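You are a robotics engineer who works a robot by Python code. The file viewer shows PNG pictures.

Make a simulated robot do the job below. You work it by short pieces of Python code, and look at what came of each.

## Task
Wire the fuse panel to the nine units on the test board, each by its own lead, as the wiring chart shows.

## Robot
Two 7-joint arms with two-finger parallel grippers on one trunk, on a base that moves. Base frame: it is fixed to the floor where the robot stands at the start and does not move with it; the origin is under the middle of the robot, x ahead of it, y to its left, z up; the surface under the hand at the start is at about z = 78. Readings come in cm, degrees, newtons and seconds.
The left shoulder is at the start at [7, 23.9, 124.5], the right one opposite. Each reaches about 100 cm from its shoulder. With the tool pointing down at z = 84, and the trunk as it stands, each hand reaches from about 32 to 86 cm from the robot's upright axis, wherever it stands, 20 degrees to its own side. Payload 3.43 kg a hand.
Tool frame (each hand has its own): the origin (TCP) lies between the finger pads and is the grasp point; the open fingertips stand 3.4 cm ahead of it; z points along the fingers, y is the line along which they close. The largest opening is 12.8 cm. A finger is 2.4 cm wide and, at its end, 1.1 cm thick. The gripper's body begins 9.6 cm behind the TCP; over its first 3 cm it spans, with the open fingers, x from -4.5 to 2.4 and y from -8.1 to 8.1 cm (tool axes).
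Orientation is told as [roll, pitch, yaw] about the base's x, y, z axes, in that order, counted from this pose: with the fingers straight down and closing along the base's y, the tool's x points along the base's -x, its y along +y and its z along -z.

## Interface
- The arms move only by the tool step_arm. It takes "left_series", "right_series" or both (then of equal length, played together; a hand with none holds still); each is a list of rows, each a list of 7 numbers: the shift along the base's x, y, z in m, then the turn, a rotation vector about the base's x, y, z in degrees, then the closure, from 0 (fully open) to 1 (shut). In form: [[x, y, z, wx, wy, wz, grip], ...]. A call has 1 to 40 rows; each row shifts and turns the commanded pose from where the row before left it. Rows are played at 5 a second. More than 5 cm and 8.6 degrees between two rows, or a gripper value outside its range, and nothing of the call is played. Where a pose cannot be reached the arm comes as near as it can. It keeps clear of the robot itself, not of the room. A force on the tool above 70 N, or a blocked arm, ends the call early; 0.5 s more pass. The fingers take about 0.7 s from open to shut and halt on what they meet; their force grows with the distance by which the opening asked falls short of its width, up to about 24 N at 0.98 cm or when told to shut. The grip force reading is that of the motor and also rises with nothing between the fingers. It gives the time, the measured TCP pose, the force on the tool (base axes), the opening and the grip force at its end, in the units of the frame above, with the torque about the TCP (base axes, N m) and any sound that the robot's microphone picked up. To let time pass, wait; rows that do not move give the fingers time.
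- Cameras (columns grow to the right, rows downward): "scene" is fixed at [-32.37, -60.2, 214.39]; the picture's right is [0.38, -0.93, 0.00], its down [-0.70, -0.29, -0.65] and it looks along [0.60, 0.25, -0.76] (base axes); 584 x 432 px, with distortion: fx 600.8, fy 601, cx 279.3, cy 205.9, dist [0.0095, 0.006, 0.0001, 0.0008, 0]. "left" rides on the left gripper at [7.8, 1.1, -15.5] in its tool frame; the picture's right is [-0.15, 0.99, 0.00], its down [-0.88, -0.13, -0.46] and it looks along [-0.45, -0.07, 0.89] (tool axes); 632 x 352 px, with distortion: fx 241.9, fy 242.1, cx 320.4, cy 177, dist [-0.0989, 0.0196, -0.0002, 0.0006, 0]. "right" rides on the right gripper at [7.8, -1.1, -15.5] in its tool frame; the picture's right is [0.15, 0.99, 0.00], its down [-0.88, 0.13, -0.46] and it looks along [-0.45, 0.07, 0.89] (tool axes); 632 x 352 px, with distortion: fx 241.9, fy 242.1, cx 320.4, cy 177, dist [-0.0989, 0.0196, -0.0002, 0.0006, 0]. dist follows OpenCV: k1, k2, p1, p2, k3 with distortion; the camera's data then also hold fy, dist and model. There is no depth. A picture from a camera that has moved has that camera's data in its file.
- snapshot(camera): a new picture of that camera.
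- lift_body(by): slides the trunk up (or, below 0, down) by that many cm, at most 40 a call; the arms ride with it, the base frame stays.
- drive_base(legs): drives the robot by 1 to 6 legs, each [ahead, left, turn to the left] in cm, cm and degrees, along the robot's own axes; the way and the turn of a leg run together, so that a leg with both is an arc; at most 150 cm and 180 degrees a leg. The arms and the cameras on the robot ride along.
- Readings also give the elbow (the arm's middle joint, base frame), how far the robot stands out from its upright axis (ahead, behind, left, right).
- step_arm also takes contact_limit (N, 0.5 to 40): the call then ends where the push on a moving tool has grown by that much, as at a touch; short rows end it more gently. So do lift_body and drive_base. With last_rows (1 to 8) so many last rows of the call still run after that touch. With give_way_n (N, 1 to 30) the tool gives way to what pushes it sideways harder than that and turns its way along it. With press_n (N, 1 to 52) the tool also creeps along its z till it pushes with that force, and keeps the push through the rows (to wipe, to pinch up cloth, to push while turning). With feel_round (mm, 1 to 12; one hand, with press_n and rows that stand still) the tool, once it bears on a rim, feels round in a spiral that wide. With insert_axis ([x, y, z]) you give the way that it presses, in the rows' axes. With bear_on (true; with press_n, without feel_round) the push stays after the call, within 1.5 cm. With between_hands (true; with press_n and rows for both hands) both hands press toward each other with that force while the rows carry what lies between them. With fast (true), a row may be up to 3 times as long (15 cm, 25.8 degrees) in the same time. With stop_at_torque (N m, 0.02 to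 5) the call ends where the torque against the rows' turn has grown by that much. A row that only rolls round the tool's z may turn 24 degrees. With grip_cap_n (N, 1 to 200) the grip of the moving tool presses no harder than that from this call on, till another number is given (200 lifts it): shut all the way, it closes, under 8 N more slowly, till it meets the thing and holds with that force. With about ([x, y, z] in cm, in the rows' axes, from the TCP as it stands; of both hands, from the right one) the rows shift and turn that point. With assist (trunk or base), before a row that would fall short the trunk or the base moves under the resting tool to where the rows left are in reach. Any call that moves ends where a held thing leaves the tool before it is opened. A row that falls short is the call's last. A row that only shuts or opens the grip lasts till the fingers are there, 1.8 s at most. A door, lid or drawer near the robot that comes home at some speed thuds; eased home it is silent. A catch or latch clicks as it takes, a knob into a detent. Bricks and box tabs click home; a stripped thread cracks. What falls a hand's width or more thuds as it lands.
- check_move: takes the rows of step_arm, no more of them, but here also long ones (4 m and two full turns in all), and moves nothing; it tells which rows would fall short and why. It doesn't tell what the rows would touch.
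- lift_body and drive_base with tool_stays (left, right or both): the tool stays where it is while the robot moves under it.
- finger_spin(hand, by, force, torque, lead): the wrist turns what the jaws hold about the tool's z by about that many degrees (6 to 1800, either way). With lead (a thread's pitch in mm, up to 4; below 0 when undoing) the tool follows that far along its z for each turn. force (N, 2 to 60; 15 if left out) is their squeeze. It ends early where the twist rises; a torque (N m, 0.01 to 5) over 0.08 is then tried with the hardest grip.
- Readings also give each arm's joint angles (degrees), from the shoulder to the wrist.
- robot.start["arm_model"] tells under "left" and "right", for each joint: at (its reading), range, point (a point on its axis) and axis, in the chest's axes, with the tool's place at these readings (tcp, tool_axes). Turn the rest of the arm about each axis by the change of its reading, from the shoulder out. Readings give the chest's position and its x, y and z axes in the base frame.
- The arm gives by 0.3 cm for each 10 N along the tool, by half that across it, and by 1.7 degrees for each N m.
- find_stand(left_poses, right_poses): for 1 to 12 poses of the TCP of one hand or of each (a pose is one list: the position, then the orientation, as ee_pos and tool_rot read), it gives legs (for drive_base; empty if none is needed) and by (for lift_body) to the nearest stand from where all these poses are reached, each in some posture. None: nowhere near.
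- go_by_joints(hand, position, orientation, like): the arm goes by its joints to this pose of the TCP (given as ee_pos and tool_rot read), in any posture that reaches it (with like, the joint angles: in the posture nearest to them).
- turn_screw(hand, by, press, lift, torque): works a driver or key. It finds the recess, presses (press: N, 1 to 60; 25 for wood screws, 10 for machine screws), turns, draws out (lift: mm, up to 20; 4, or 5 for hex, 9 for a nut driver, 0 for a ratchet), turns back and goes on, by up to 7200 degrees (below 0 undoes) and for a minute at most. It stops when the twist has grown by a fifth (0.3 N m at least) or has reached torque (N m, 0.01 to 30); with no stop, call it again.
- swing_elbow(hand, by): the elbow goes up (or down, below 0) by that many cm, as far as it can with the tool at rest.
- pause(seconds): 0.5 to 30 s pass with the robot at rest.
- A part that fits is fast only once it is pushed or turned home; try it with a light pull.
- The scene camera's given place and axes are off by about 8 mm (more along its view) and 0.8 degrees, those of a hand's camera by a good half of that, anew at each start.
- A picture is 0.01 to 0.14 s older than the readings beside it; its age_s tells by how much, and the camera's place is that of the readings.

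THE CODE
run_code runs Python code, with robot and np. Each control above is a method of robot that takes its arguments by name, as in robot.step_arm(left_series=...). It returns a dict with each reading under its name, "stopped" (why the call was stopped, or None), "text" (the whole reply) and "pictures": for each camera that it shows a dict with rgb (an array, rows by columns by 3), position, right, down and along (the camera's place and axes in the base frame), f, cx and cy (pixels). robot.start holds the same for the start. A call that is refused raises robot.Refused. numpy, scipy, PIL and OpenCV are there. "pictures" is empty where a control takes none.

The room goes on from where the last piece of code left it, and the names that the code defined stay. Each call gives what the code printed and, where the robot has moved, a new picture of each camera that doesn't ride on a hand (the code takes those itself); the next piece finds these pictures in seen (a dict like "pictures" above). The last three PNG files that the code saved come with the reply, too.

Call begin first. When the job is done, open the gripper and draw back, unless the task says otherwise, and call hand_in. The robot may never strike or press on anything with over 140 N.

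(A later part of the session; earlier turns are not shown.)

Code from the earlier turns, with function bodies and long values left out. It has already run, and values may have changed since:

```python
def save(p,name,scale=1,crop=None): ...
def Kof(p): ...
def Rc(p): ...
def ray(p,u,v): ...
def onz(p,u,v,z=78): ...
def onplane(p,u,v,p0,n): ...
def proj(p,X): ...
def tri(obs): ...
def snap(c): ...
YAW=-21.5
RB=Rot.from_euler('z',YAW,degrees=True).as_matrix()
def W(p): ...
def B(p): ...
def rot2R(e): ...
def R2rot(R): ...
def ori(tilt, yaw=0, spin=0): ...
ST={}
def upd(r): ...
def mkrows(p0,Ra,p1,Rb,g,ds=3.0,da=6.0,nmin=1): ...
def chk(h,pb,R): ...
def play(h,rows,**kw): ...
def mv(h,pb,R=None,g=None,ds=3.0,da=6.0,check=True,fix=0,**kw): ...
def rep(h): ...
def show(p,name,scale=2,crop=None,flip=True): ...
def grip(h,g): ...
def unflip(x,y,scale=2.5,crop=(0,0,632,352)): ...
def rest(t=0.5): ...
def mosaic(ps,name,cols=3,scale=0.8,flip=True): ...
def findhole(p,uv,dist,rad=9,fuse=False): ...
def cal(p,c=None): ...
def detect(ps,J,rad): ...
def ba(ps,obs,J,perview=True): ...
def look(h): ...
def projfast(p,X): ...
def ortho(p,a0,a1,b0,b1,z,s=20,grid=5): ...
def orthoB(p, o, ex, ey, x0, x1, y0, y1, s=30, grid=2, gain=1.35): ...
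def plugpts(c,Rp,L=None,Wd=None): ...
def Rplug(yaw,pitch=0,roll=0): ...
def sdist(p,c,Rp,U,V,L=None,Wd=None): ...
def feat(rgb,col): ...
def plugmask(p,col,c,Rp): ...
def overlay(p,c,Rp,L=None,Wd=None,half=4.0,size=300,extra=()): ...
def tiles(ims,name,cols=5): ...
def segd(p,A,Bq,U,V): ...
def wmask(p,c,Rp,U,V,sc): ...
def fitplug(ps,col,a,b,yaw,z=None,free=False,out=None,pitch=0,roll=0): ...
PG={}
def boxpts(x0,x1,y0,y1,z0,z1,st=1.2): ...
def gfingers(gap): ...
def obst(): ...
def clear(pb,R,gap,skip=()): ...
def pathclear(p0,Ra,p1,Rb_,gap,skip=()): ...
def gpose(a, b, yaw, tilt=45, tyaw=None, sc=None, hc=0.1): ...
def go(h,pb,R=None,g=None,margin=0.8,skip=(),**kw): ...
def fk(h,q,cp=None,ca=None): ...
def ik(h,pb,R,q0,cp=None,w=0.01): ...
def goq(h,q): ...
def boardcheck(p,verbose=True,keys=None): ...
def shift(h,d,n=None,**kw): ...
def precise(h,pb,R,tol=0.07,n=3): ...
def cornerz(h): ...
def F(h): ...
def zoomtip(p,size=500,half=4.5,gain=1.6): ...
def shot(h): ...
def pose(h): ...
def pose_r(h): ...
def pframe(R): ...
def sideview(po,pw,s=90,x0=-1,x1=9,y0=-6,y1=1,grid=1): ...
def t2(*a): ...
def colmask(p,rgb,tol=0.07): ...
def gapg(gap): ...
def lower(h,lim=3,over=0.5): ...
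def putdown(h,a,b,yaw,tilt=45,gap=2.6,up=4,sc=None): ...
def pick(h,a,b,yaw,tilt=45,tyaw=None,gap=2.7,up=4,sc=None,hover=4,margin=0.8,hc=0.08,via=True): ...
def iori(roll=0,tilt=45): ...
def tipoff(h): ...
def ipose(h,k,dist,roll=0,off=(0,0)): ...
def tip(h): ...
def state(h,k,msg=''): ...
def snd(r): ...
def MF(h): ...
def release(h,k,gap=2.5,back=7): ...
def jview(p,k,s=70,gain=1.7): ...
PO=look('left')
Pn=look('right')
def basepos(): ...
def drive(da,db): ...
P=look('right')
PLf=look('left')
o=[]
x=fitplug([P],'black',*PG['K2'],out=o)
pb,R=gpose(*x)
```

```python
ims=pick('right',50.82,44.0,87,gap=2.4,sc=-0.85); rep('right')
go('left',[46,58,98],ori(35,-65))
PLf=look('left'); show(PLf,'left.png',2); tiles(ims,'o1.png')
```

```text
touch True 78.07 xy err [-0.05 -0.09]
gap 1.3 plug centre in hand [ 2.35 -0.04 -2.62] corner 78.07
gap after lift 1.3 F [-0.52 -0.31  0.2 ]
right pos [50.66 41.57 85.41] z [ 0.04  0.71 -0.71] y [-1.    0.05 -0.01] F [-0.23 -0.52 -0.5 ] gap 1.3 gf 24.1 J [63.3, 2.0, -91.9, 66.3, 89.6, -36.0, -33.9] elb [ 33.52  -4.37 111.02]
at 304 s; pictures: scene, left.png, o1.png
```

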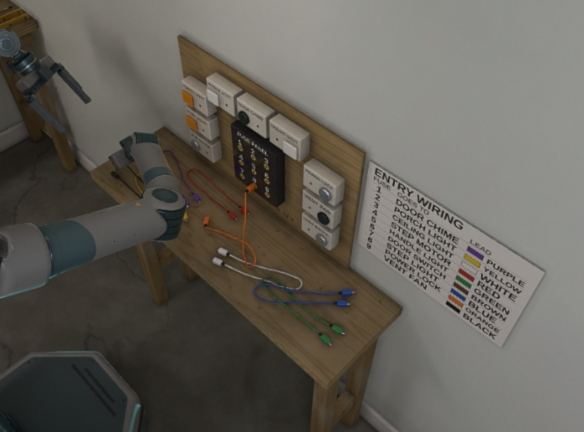

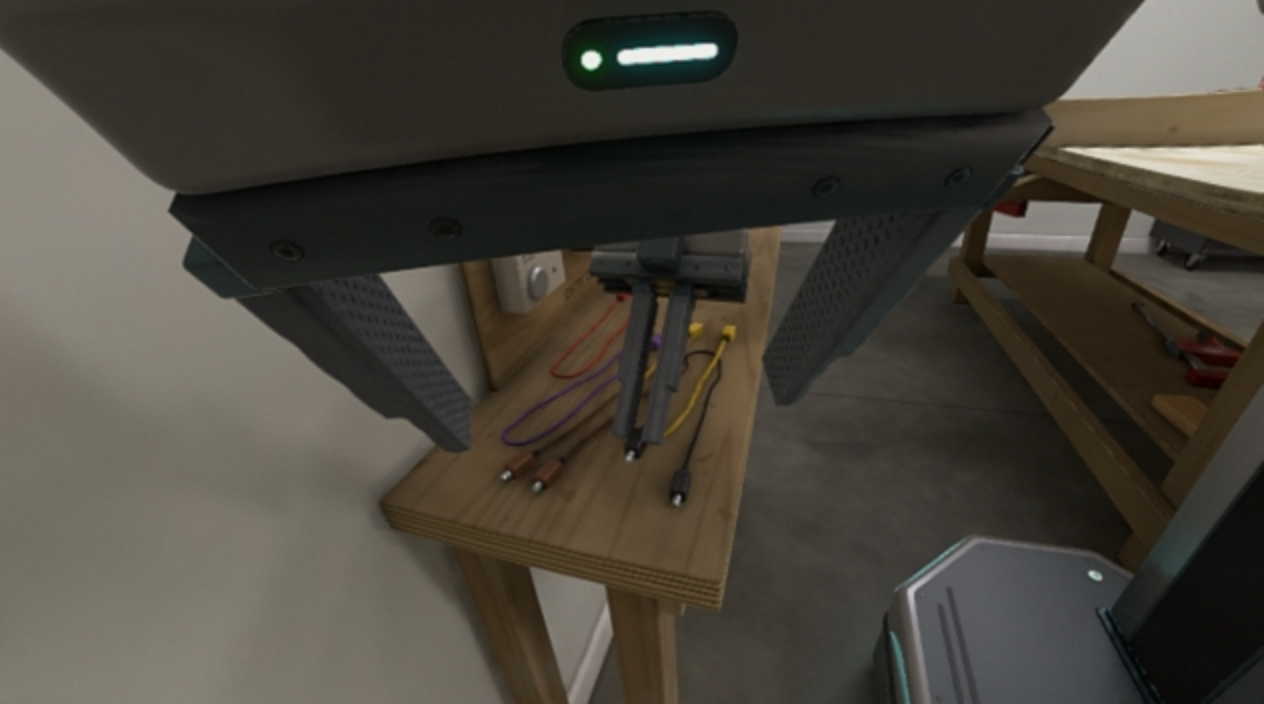

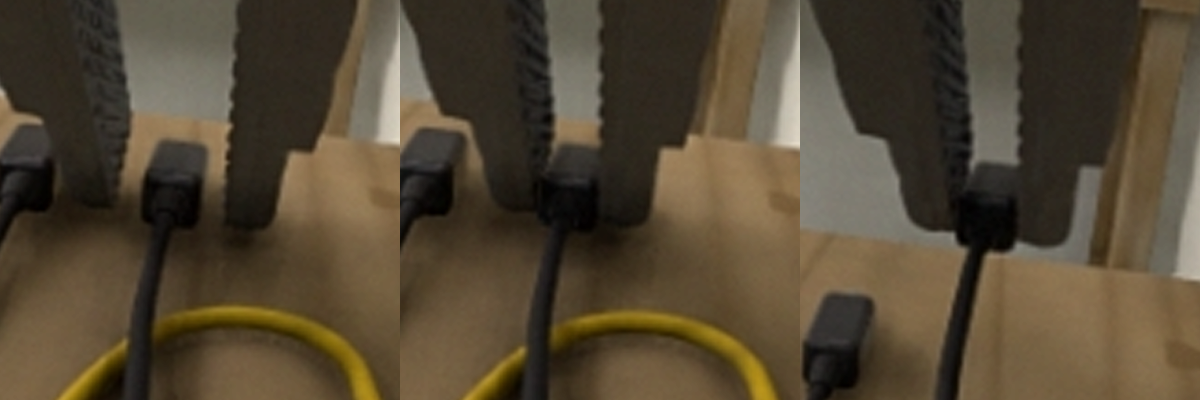

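```python
go('right',[50,32,95],ori(45,50),ds=1.5,da=4)
go('right',[49,22,99],ori(45,15),ds=1.5,da=4); rep('right')
go('left',[50,42,97],ori(30,-45)); rep('left')
PLf=look('left'); show(PLf,'left.png',2.3)
```

```text
right pos [48.96 22.04 98.98] z [ 0.68  0.18 -0.71] y [-0.25  0.97 -0.  ] F [ 0.2  -0.24 -0.3 ] gap 1.3 gf 23.4 J [58.6, 17.3, -78.9, 117.4, 19.2, -92.1, 72.2] elb [ 31.33 -15.54 109.3 ]
left pos [49.87 42.16 97.08] z [ 0.36 -0.35 -0.87] y [0.71 0.71 0.01] F [ 0.37  0.15 -0.6 ] gap 12.8 gf 0.0 J [91.6, 55.3, -114.6, 113.9, 68.4, -40.0, 23.0] elb [ 22.8   75.6  130.74]
at 311 s; pictures: scene, left.png
```

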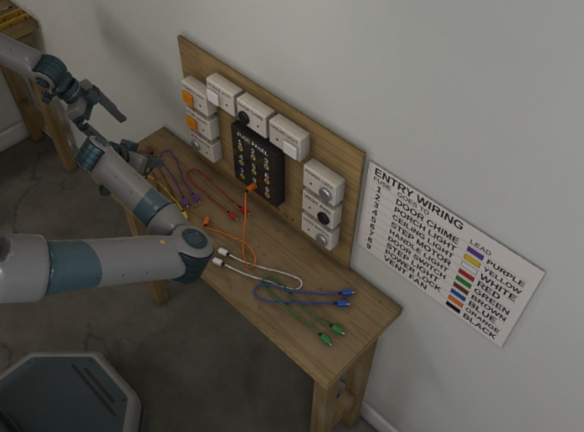

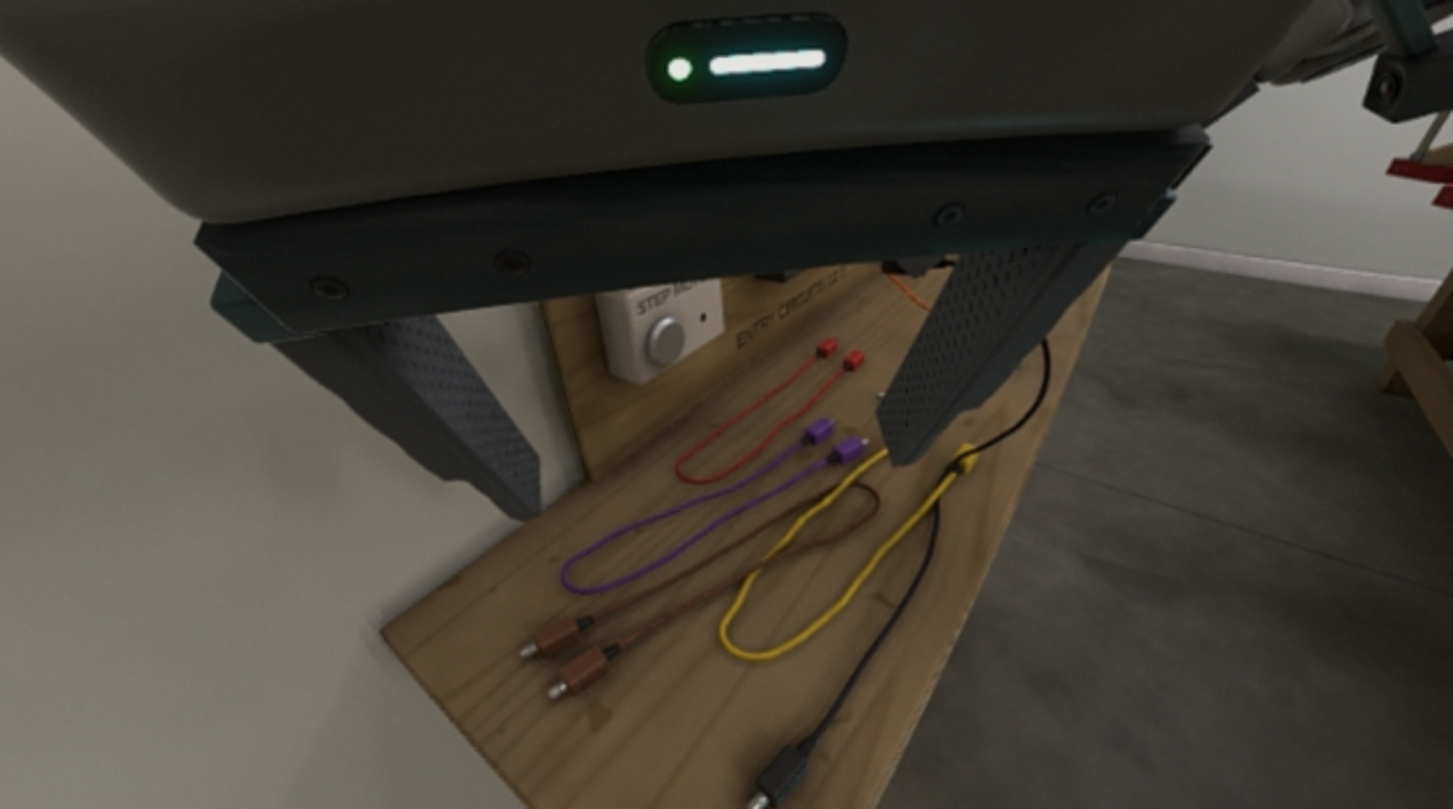

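```python
go('right',[54,16,96],ori(45,10),ds=1.5,da=4)
go('right',[52,-1,86],ori(45,0),ds=1.5,da=4); rep('right')
go('left',[50,24,93],ori(15,-70)); rep('left')
PLf=look('left'); show(PLf,'left.png',2); save(ortho(PLf,38,68,0,48,78.7,28),'o1.png')
```

```text
right pos [51.93 -0.92 86.12] z [ 0.71  0.01 -0.71] y [-0.01  1.    0.  ] F [-0.98  0.04 -0.1 ] gap 1.3 gf 24.1 J [45.7, 40.9, -77.3, 112.9, 9.5, -72.6, 77.1] elb [ 20.61 -31.18 107.08]
left pos [50.33 24.24 92.82] z [ 0.09 -0.25 -0.97] y [ 0.94  0.34 -0.  ] F [-1.26  0.47 -0.3 ] gap 12.8 gf 0.1 J [90.5, 26.3, -114.2, 98.5, 85.6, -51.0, 3.6] elb [ 35.7   58.65 129.58]
at 319 s; pictures: scene, left.png, o1.png
```

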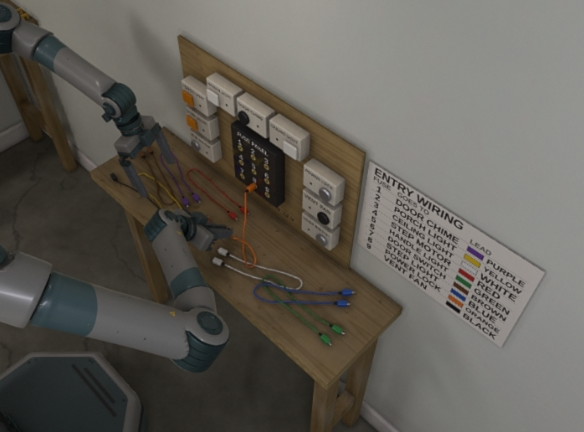

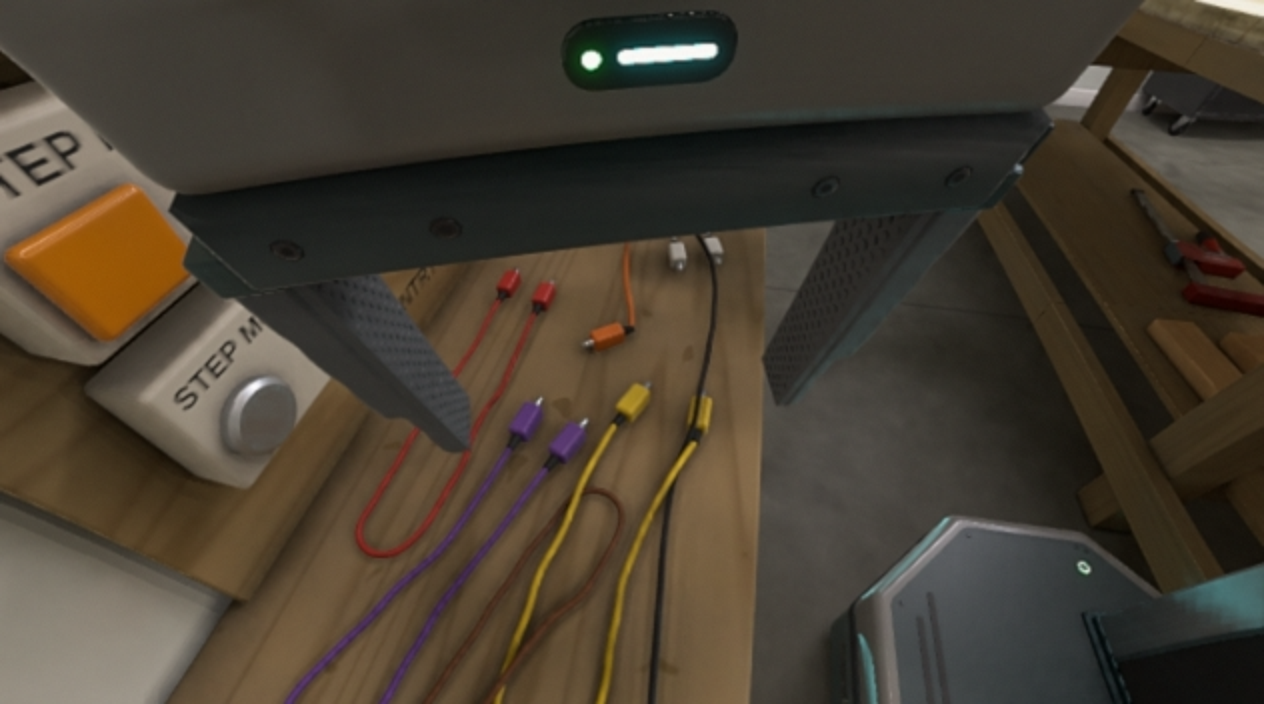

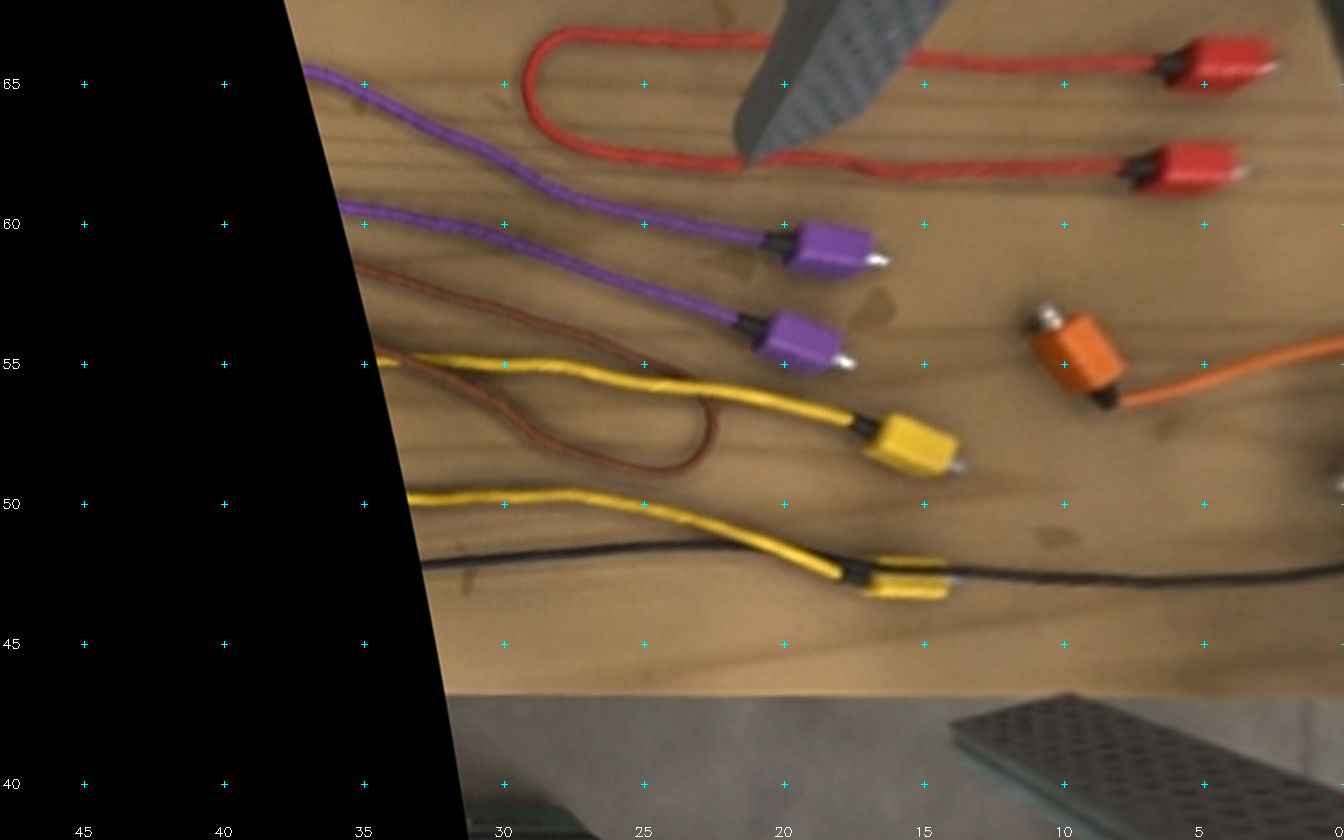

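```python
go('right',[52,4,93],ori(45,0),ds=1.5,da=4)
go('right',[60,7,95],ori(45,0),ds=1.5,da=4); rep('right')
PLf=look('left'); save(ortho(PLf,40,66,0,36,78.7,28),'o1.png')
o=[];x=fitplug([PLf],'yellow',*PG['Y1'],out=o);print(x)
```

```text
right pos [60.16  7.05 94.98] z [ 0.71 -0.   -0.7 ] y [0. 1. 0.] F [0.32 0.02 0.7 ] gap 1.3 gf 23.8 J [57.5, 28.6, -74.6, 104.5, 19.3, -80.2, 72.3] elb [ 28.63 -23.64 110.17]
[ 47.32  15.53 -93.95]
at 323 s; pictures: scene, o1.png
```

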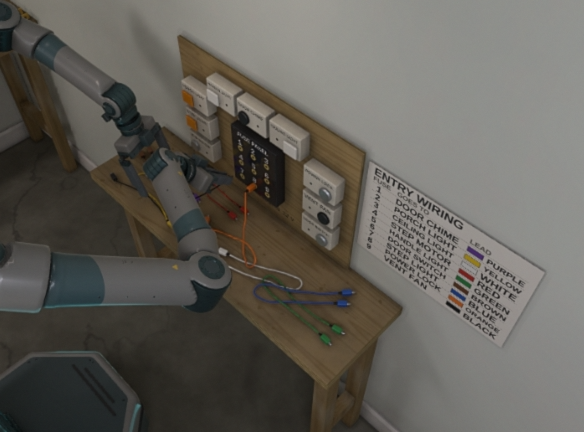

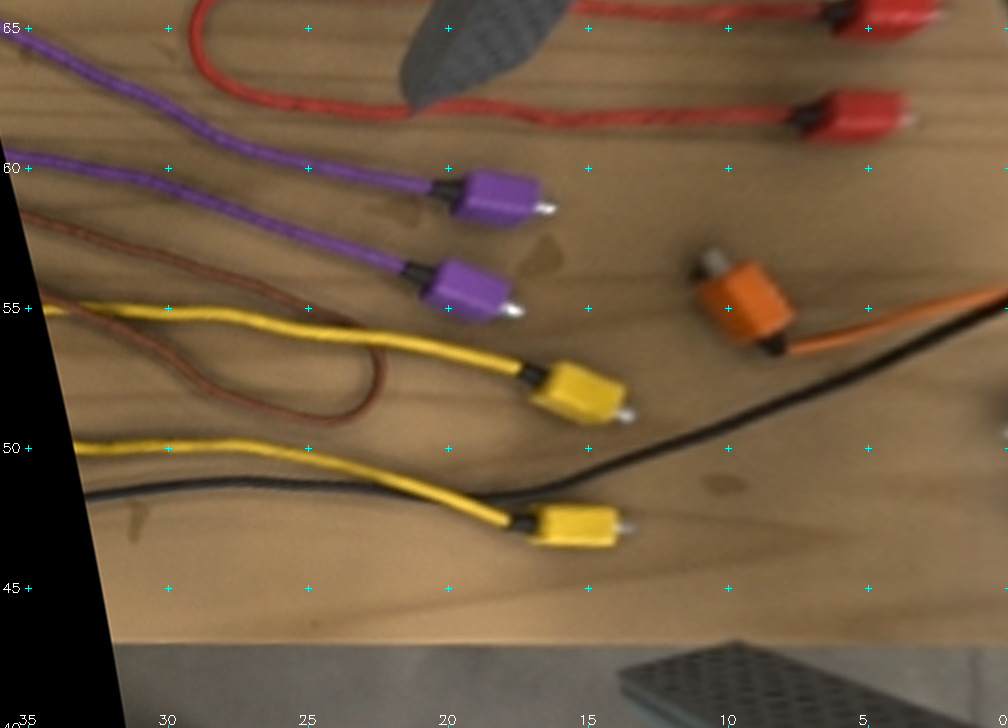

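```python
go('right',[61,4,98],ori(45,0),ds=1,da=4)
go('right',[61,0,98],ori(45,0),ds=1,da=4); rep('right')
PLf=look('left'); save(ortho(PLf,40,66,0,36,78.7,28),'o1.png')
x=fitplug([PLf],'yellow',*x);print(x)
```

```text
right pos [60.97 -0.08 97.92] z [ 0.71  0.   -0.71] y [0. 1. 0.] F [1.04 0.09 0.  ] gap 1.3 gf 23.9 J [58.5, 36.9, -70.8, 107.4, 24.8, -77.0, 67.3] elb [ 26.68 -28.88 112.3 ]
[  48.33   15.15 -138.  ]
at 328 s; pictures: scene, o1.png
```

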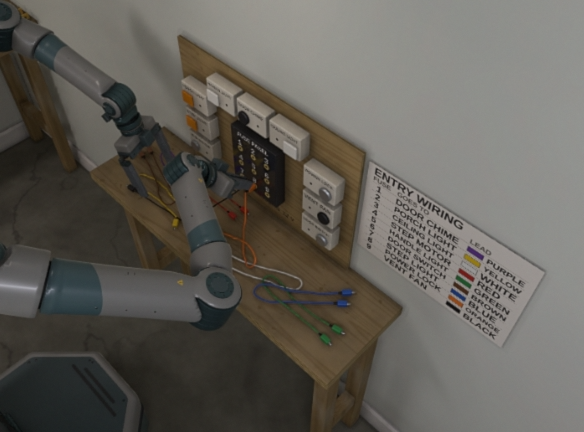

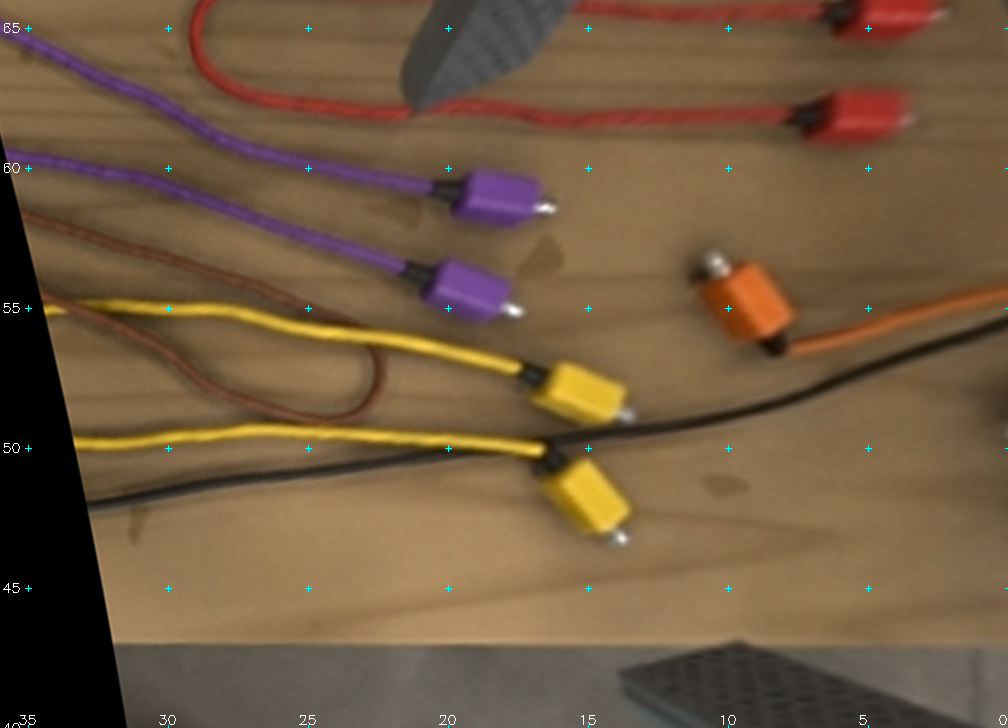

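```python
go('right',[61,0,96.5],ori(45,0),ds=1,da=4)
pb,R=gpose(48.0,14.9,-138,20,-125)
go('left',pb+[0,0,6],R,g=gapg(3.0)); rep('left')
P2=look('left'); o=[]; x=fitplug([P2],'yellow',*x,out=o); print(x); print(fitplug([PLf,P2],'yellow',*x,free=4))
show(P2,'left.png',2)
```

```text
left pos [48.48 15.68 87.67] z [-0.2  -0.28 -0.94] y [ 0.82 -0.57 -0.  ] F [ 0.18 -0.47 -0.4 ] gap 3.0 gf 0.1 J [80.4, 14.7, -107.2, 79.0, 103.5, -59.6, -66.3] elb [ 37.42  49.93 122.38]
[  48.49   14.94 -140.57]
[  48.31   14.71 -140.68   78.17]
at 332 s; pictures: scene, left.png
```

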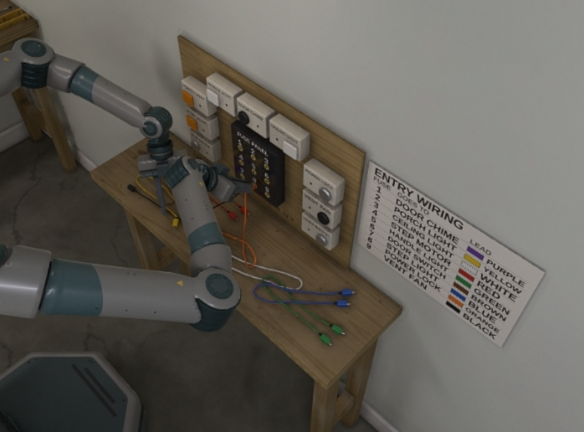

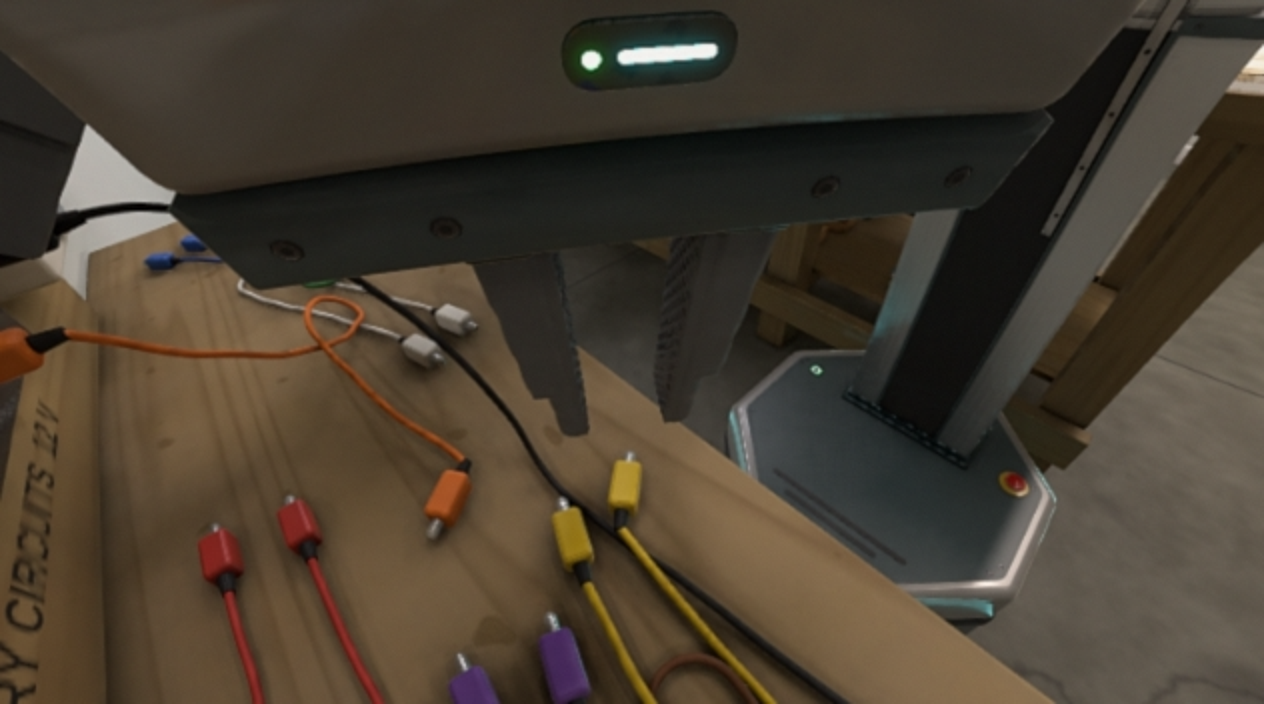

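```python
ims=pick('left',48.45,14.95,-140,tilt=20,tyaw=-133,gap=2.6,sc=-0.3,up=4,via=False); rep('left')
tiles(ims,'o1.png'); show(look('left'),'left.png',2)
```

```text
touch True 77.97 xy err [0.02 0.16]
gap 1.28 plug centre in hand [-0.28 -0.22 -2.87] corner 77.96
gap after lift 1.28 F [-0.34 -0.78 -1.  ]
left pos [48.6  15.25 85.57] z [-0.23 -0.25 -0.94] y [ 0.73 -0.69  0.  ] F [-0.26  0.11 -0.1 ] gap 1.28 gf 24.3 J [77.4, 12.1, -105.6, 73.0, 103.6, -63.2, -77.5] elb [ 37.02  47.93 120.47]
at 343 s; pictures: scene, o1.png, left.png
```

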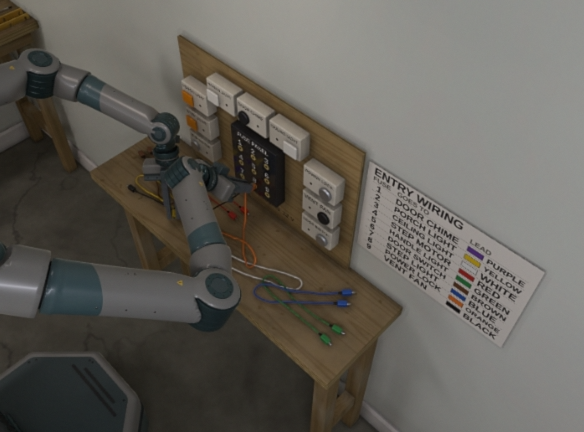

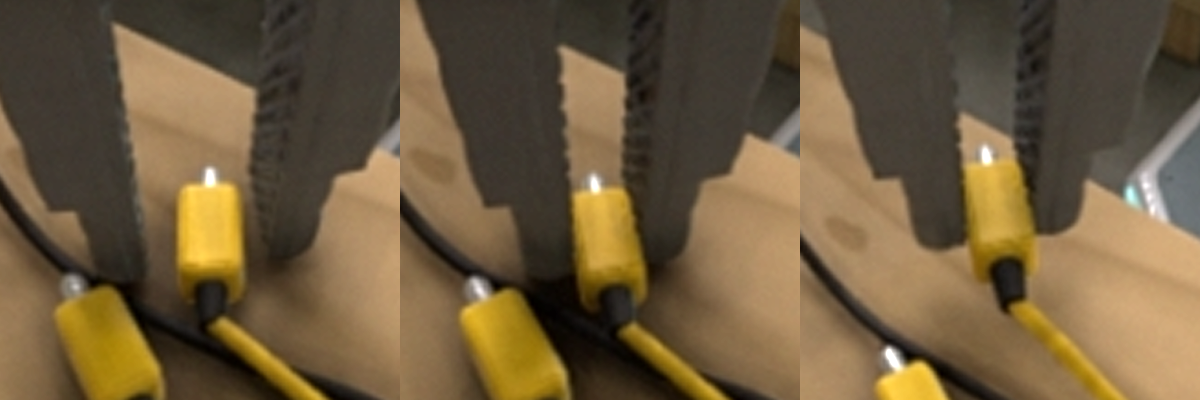

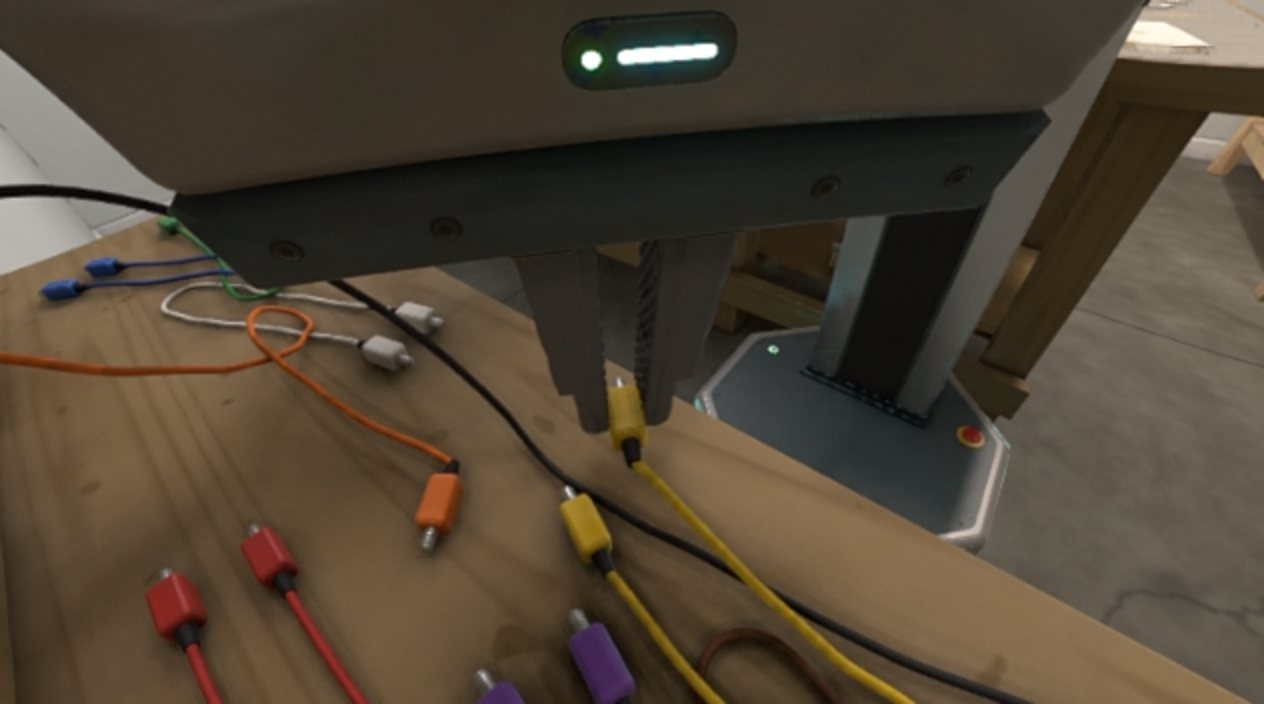

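```python
shift('left',[1.0,1.0,1.5])
go('right',[52,-2,93],ori(45,0),ds=1.5)
go('right',[50,-6,85],ori(45,0),ds=1.5)
go('right',[44,-8,85],ori(42,0),ds=1.5); rep('right')
PLf=look('left'); show(PLf,'left.png',2)
```

```text
right pos [43.99 -8.01 84.98] z [ 0.68 -0.   -0.74] y [-0.  1. -0.] F [-0.86 -0.55  0.2 ] gap 1.3 gf 23.7 J [38.8, 52.7, -77.0, 123.3, 6.8, -70.9, 79.4] elb [ 13.51 -37.65 109.22]
at 350 s; pictures: scene, left.png
```

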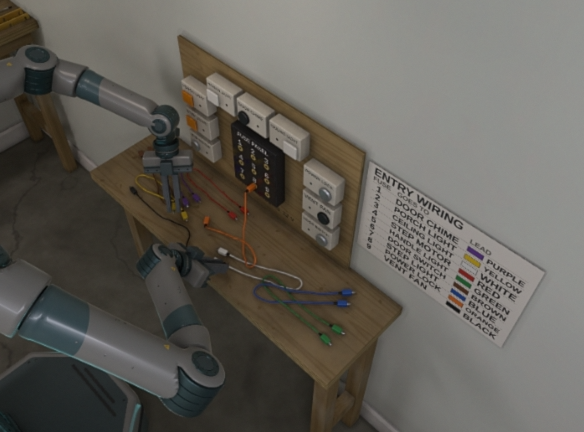

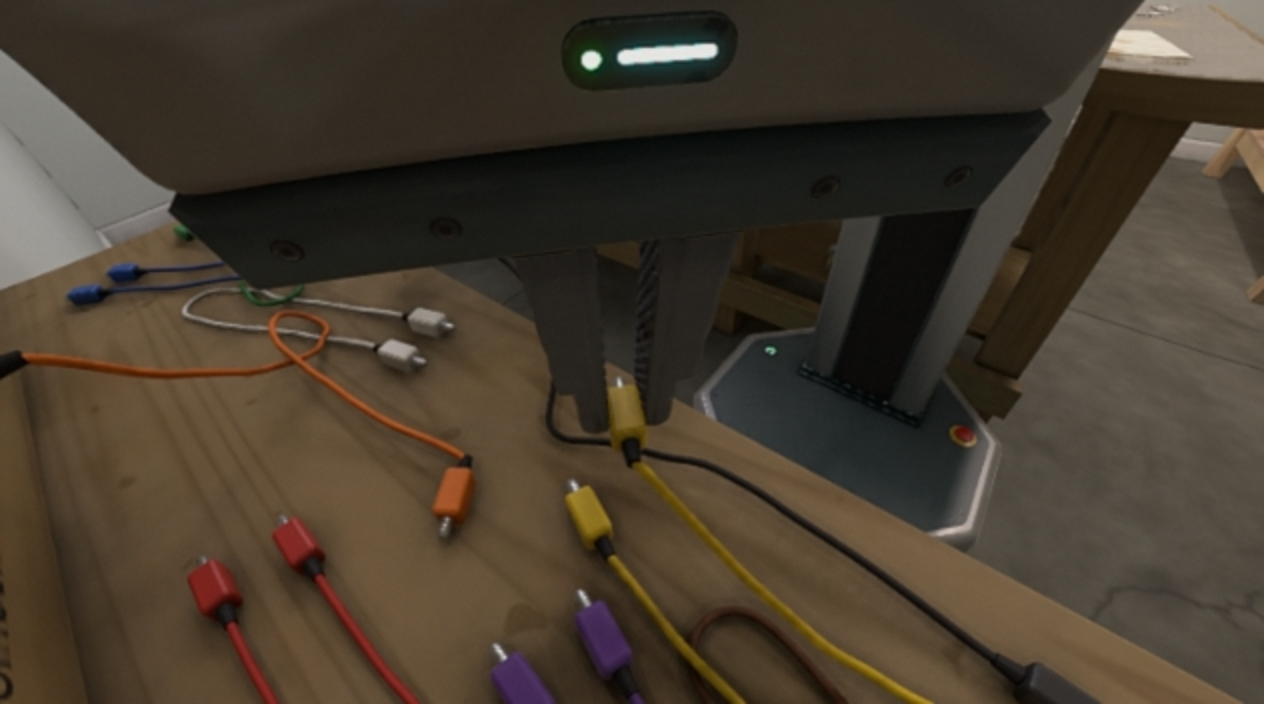

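```python
putdown('left',49.2,19.5,-105,tilt=20,sc=-0.3,gap=2.2)
go('left',[52,30,94],ori(5,-20),g=0.1); rep('left')
PLf=look('left'); save(ortho(PLf,38,70,2,52,78.7,28),'o1.png')
```

```text
touch True 78.04
left pos [52.   30.16 94.15] z [ 0.08 -0.03 -1.  ] y [ 0.34  0.94 -0.  ] F [-0.38  1.25 -0.3 ] gap 11.53 gf 0.1 J [93.9, 26.3, -115.2, 96.1, 86.6, -63.1, 51.2] elb [ 35.64  58.2  130.97]
at 361 s; pictures: scene, o1.png
```

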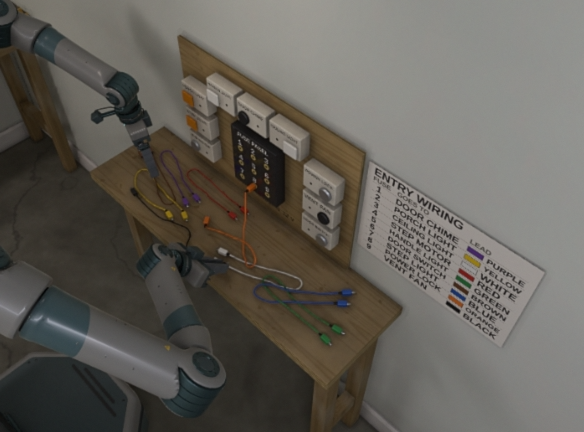

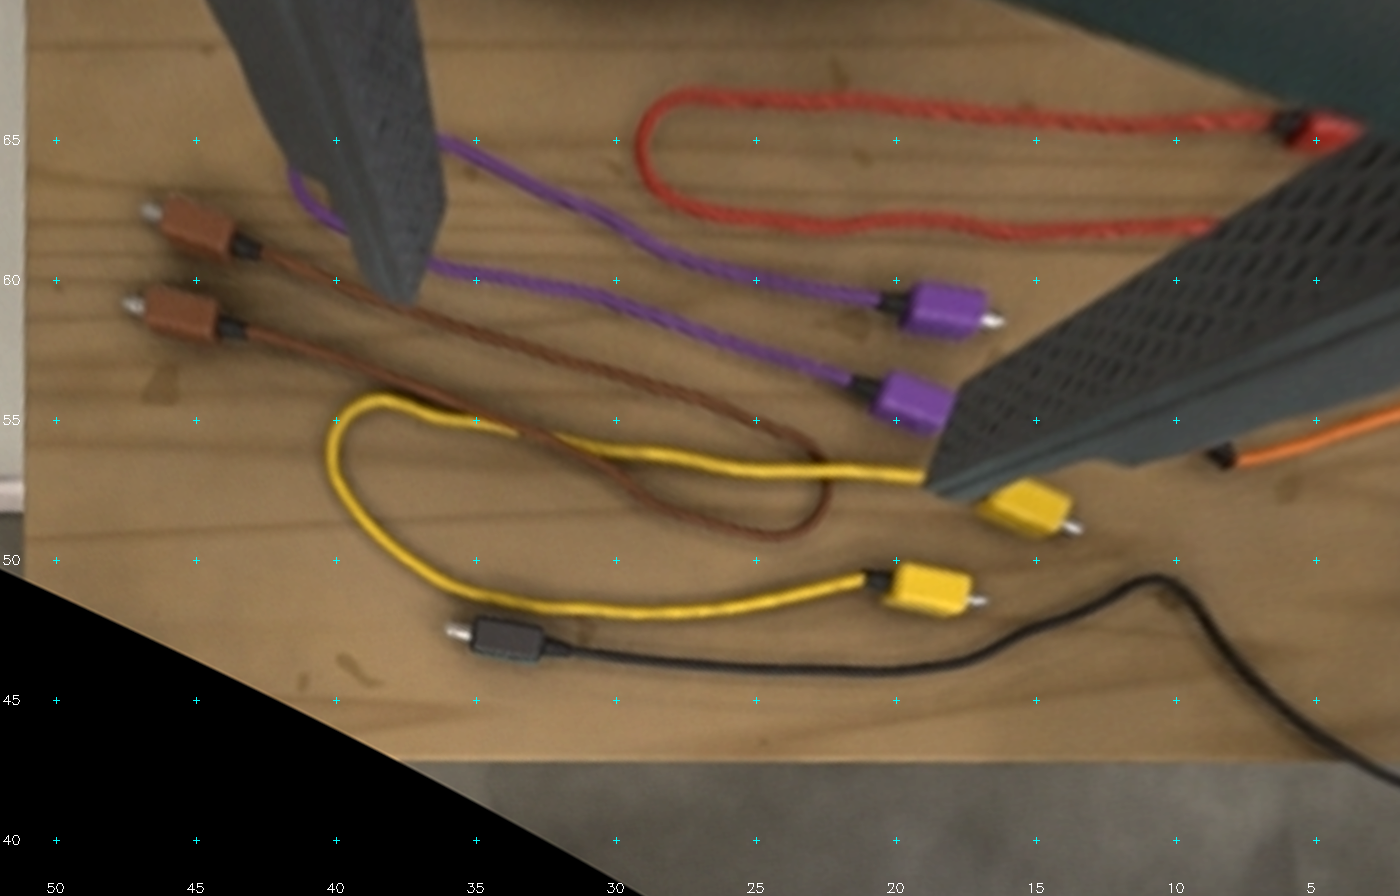

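```python
go('right',[46.5,-22,86],ori(42,0),ds=1.2)
go('left',[50,16,96],ori(8,-20))
go('right',[47.5,-33,86],ori(42,0),ds=1.2); rep('right')
PLf=look('left'); save(ortho(PLf,38,68,-14,32,78.7,26),'o1.png')
```

```text
right pos [ 47.38 -33.21  86.04] z [ 0.67  0.   -0.74] y [-0.  1.  0.] F [ 0.07 -0.19  0.1 ] gap 1.3 gf 23.9 J [41.7, 75.5, -75.7, 104.9, 25.5, -32.1, 64.2] elb [  5.07 -46.26 120.61]
at 369 s; pictures: scene, o1.png
```

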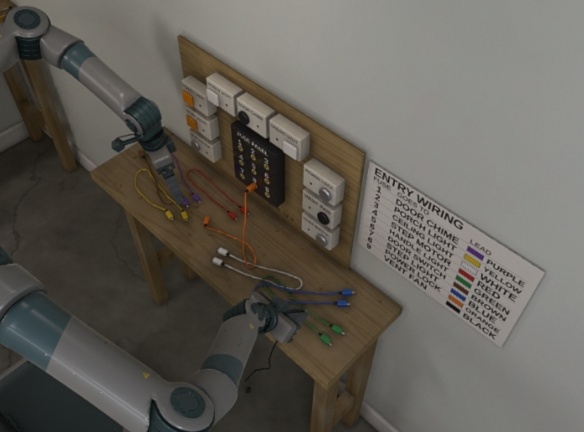

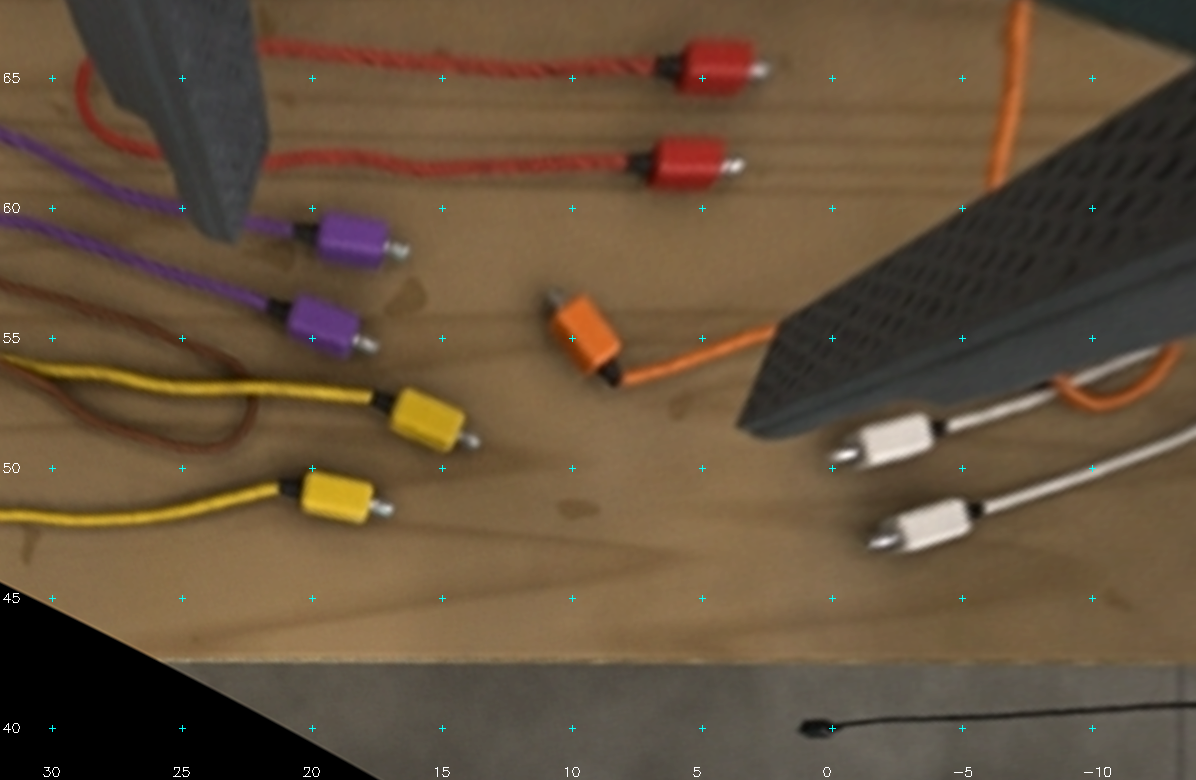

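```python
go('left',[48,26,104],ori(25,-30))
go('right',[41,-30,92],ori(45,0),ds=1.2)
go('right',[41,-26,112],ori(50,0),ds=1.5,contact_limit=4); rep('right')
go('right',[42,-22,133],ori(55,0),ds=1.5,contact_limit=4); rep('right')
rest(3)
go('left',[46,10,98],ori(45,-75)); rep('left')
PLf=look('left'); show(PLf,'left.png',2)
```

```text
right pos [ 40.9  -26.1  111.89] z [ 0.77  0.01 -0.64] y [-0.    1.    0.01] F [-0.24  0.87 -0.9 ] gap 1.3 gf 24.1 J [49.6, 91.9, -57.2, 139.1, 40.8, -54.2, 64.4] elb [ -2.71 -48.53 130.75]
right pos [ 42.05 -21.78 133.14] z [ 0.82 -0.01 -0.57] y [ 0.  1. -0.] F [ 0.03 -0.63  0.3 ] gap 1.3 gf 24.4 J [74.8, 77.1, -38.5, 137.5, 68.1, -87.0, 54.2] elb [  7.12 -47.24 130.39]
left pos [46.08 10.13 98.01] z [ 0.18 -0.68 -0.71] y [0.97 0.26 0.  ] F [-0.41 -0.05 -0.4 ] gap 11.53 gf 0.1 J [91.5, 22.6, -118.8, 107.8, 55.9, -20.2, 33.2] elb [ 36.59  55.73 130.73]
at 401 s; pictures: scene, left.png
```

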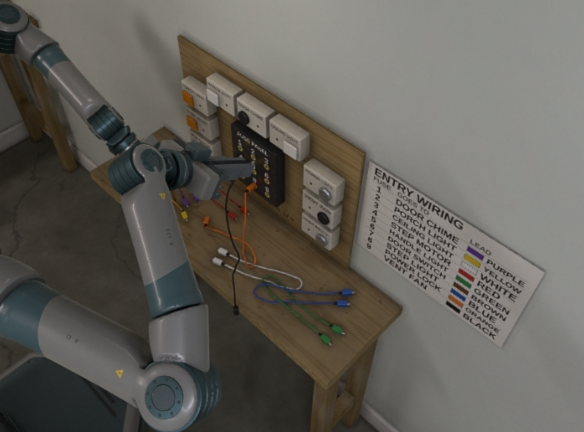

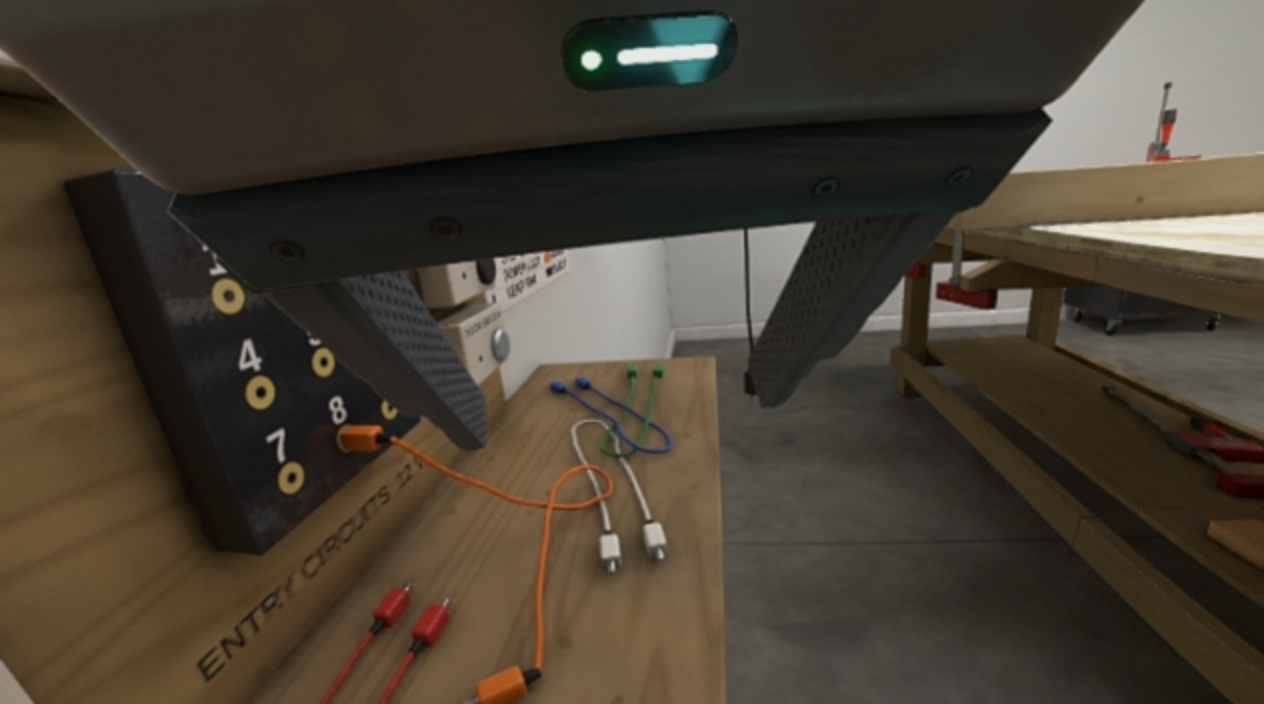

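```python
go('left',[46,26,98],ori(45,-70))
go('right',[48,-10,134],ori(55,0),ds=0.8); go('right',[55,4,134],ori(55,0),ds=0.8); rest(4); rep('right')
PLf=look('left'); show(PLf,'left.png',2)
```

```text
right pos [ 54.93   3.96 133.99] z [ 0.82 -0.   -0.57] y [0. 1. 0.] F [-0.16  1.23 -0.2 ] gap 1.3 gf 23.8 J [93.5, 33.3, -63.8, 120.9, 50.0, -103.7, 72.4] elb [ 32.81 -26.75 133.99]
at 417 s; pictures: scene, left.png
```

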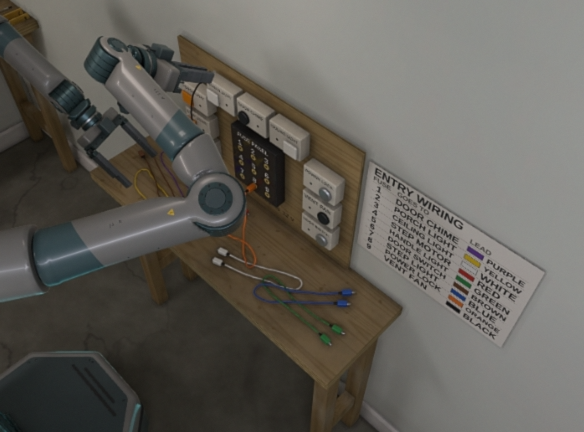

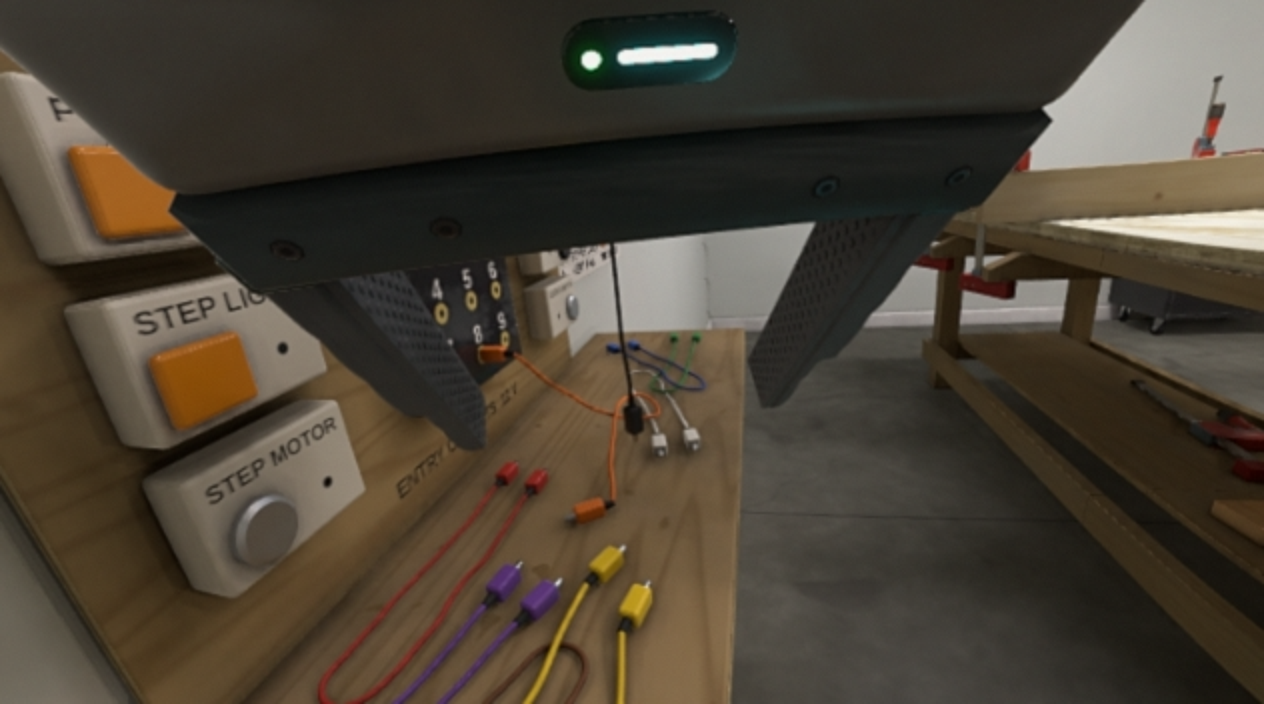

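```python
def onb(p,x,y,b,s=2): return B(onplane(p,*unflip(x,y,s),W([0,b,0]),RB[:,1]))
tipK=onb(PLf,636,440,4); print(tipK)
p=B(pose('right')[0]); d=np.array([50.5,7,78.3])-tipK
go('right',p+d*[1,1,0.6],ds=0.6); rest(2); go('right',p+d,ds=0.5); p=B(pose('right')[0]); print(p)
go('right',p+[0.5,-5,-3.5],ds=0.8)
PLf=look('left'); Z=[PLf]
go('right',p+[2,-14,-10],ori(50,0),ds=1); Z.append(look('left'))
go('right',[56,-14,103],ori(45,0),ds=1); Z.append(look('left')); rep('right')
mosaic(Z,'m.png',2,1.2)
```

```text
[51.84  4.   82.67]
[ 53.7    6.92 129.59]
right pos [ 56.   -14.02 102.95] z [ 0.71 -0.   -0.71] y [-0.  1. -0.] F [0.13 0.48 0.2 ] gap 1.3 gf 24.3 J [65.9, 58.9, -77.0, 118.3, 34.6, -67.2, 66.7] elb [ 18.36 -41.01 121.22]
at 434 s; pictures: scene, m.png
```

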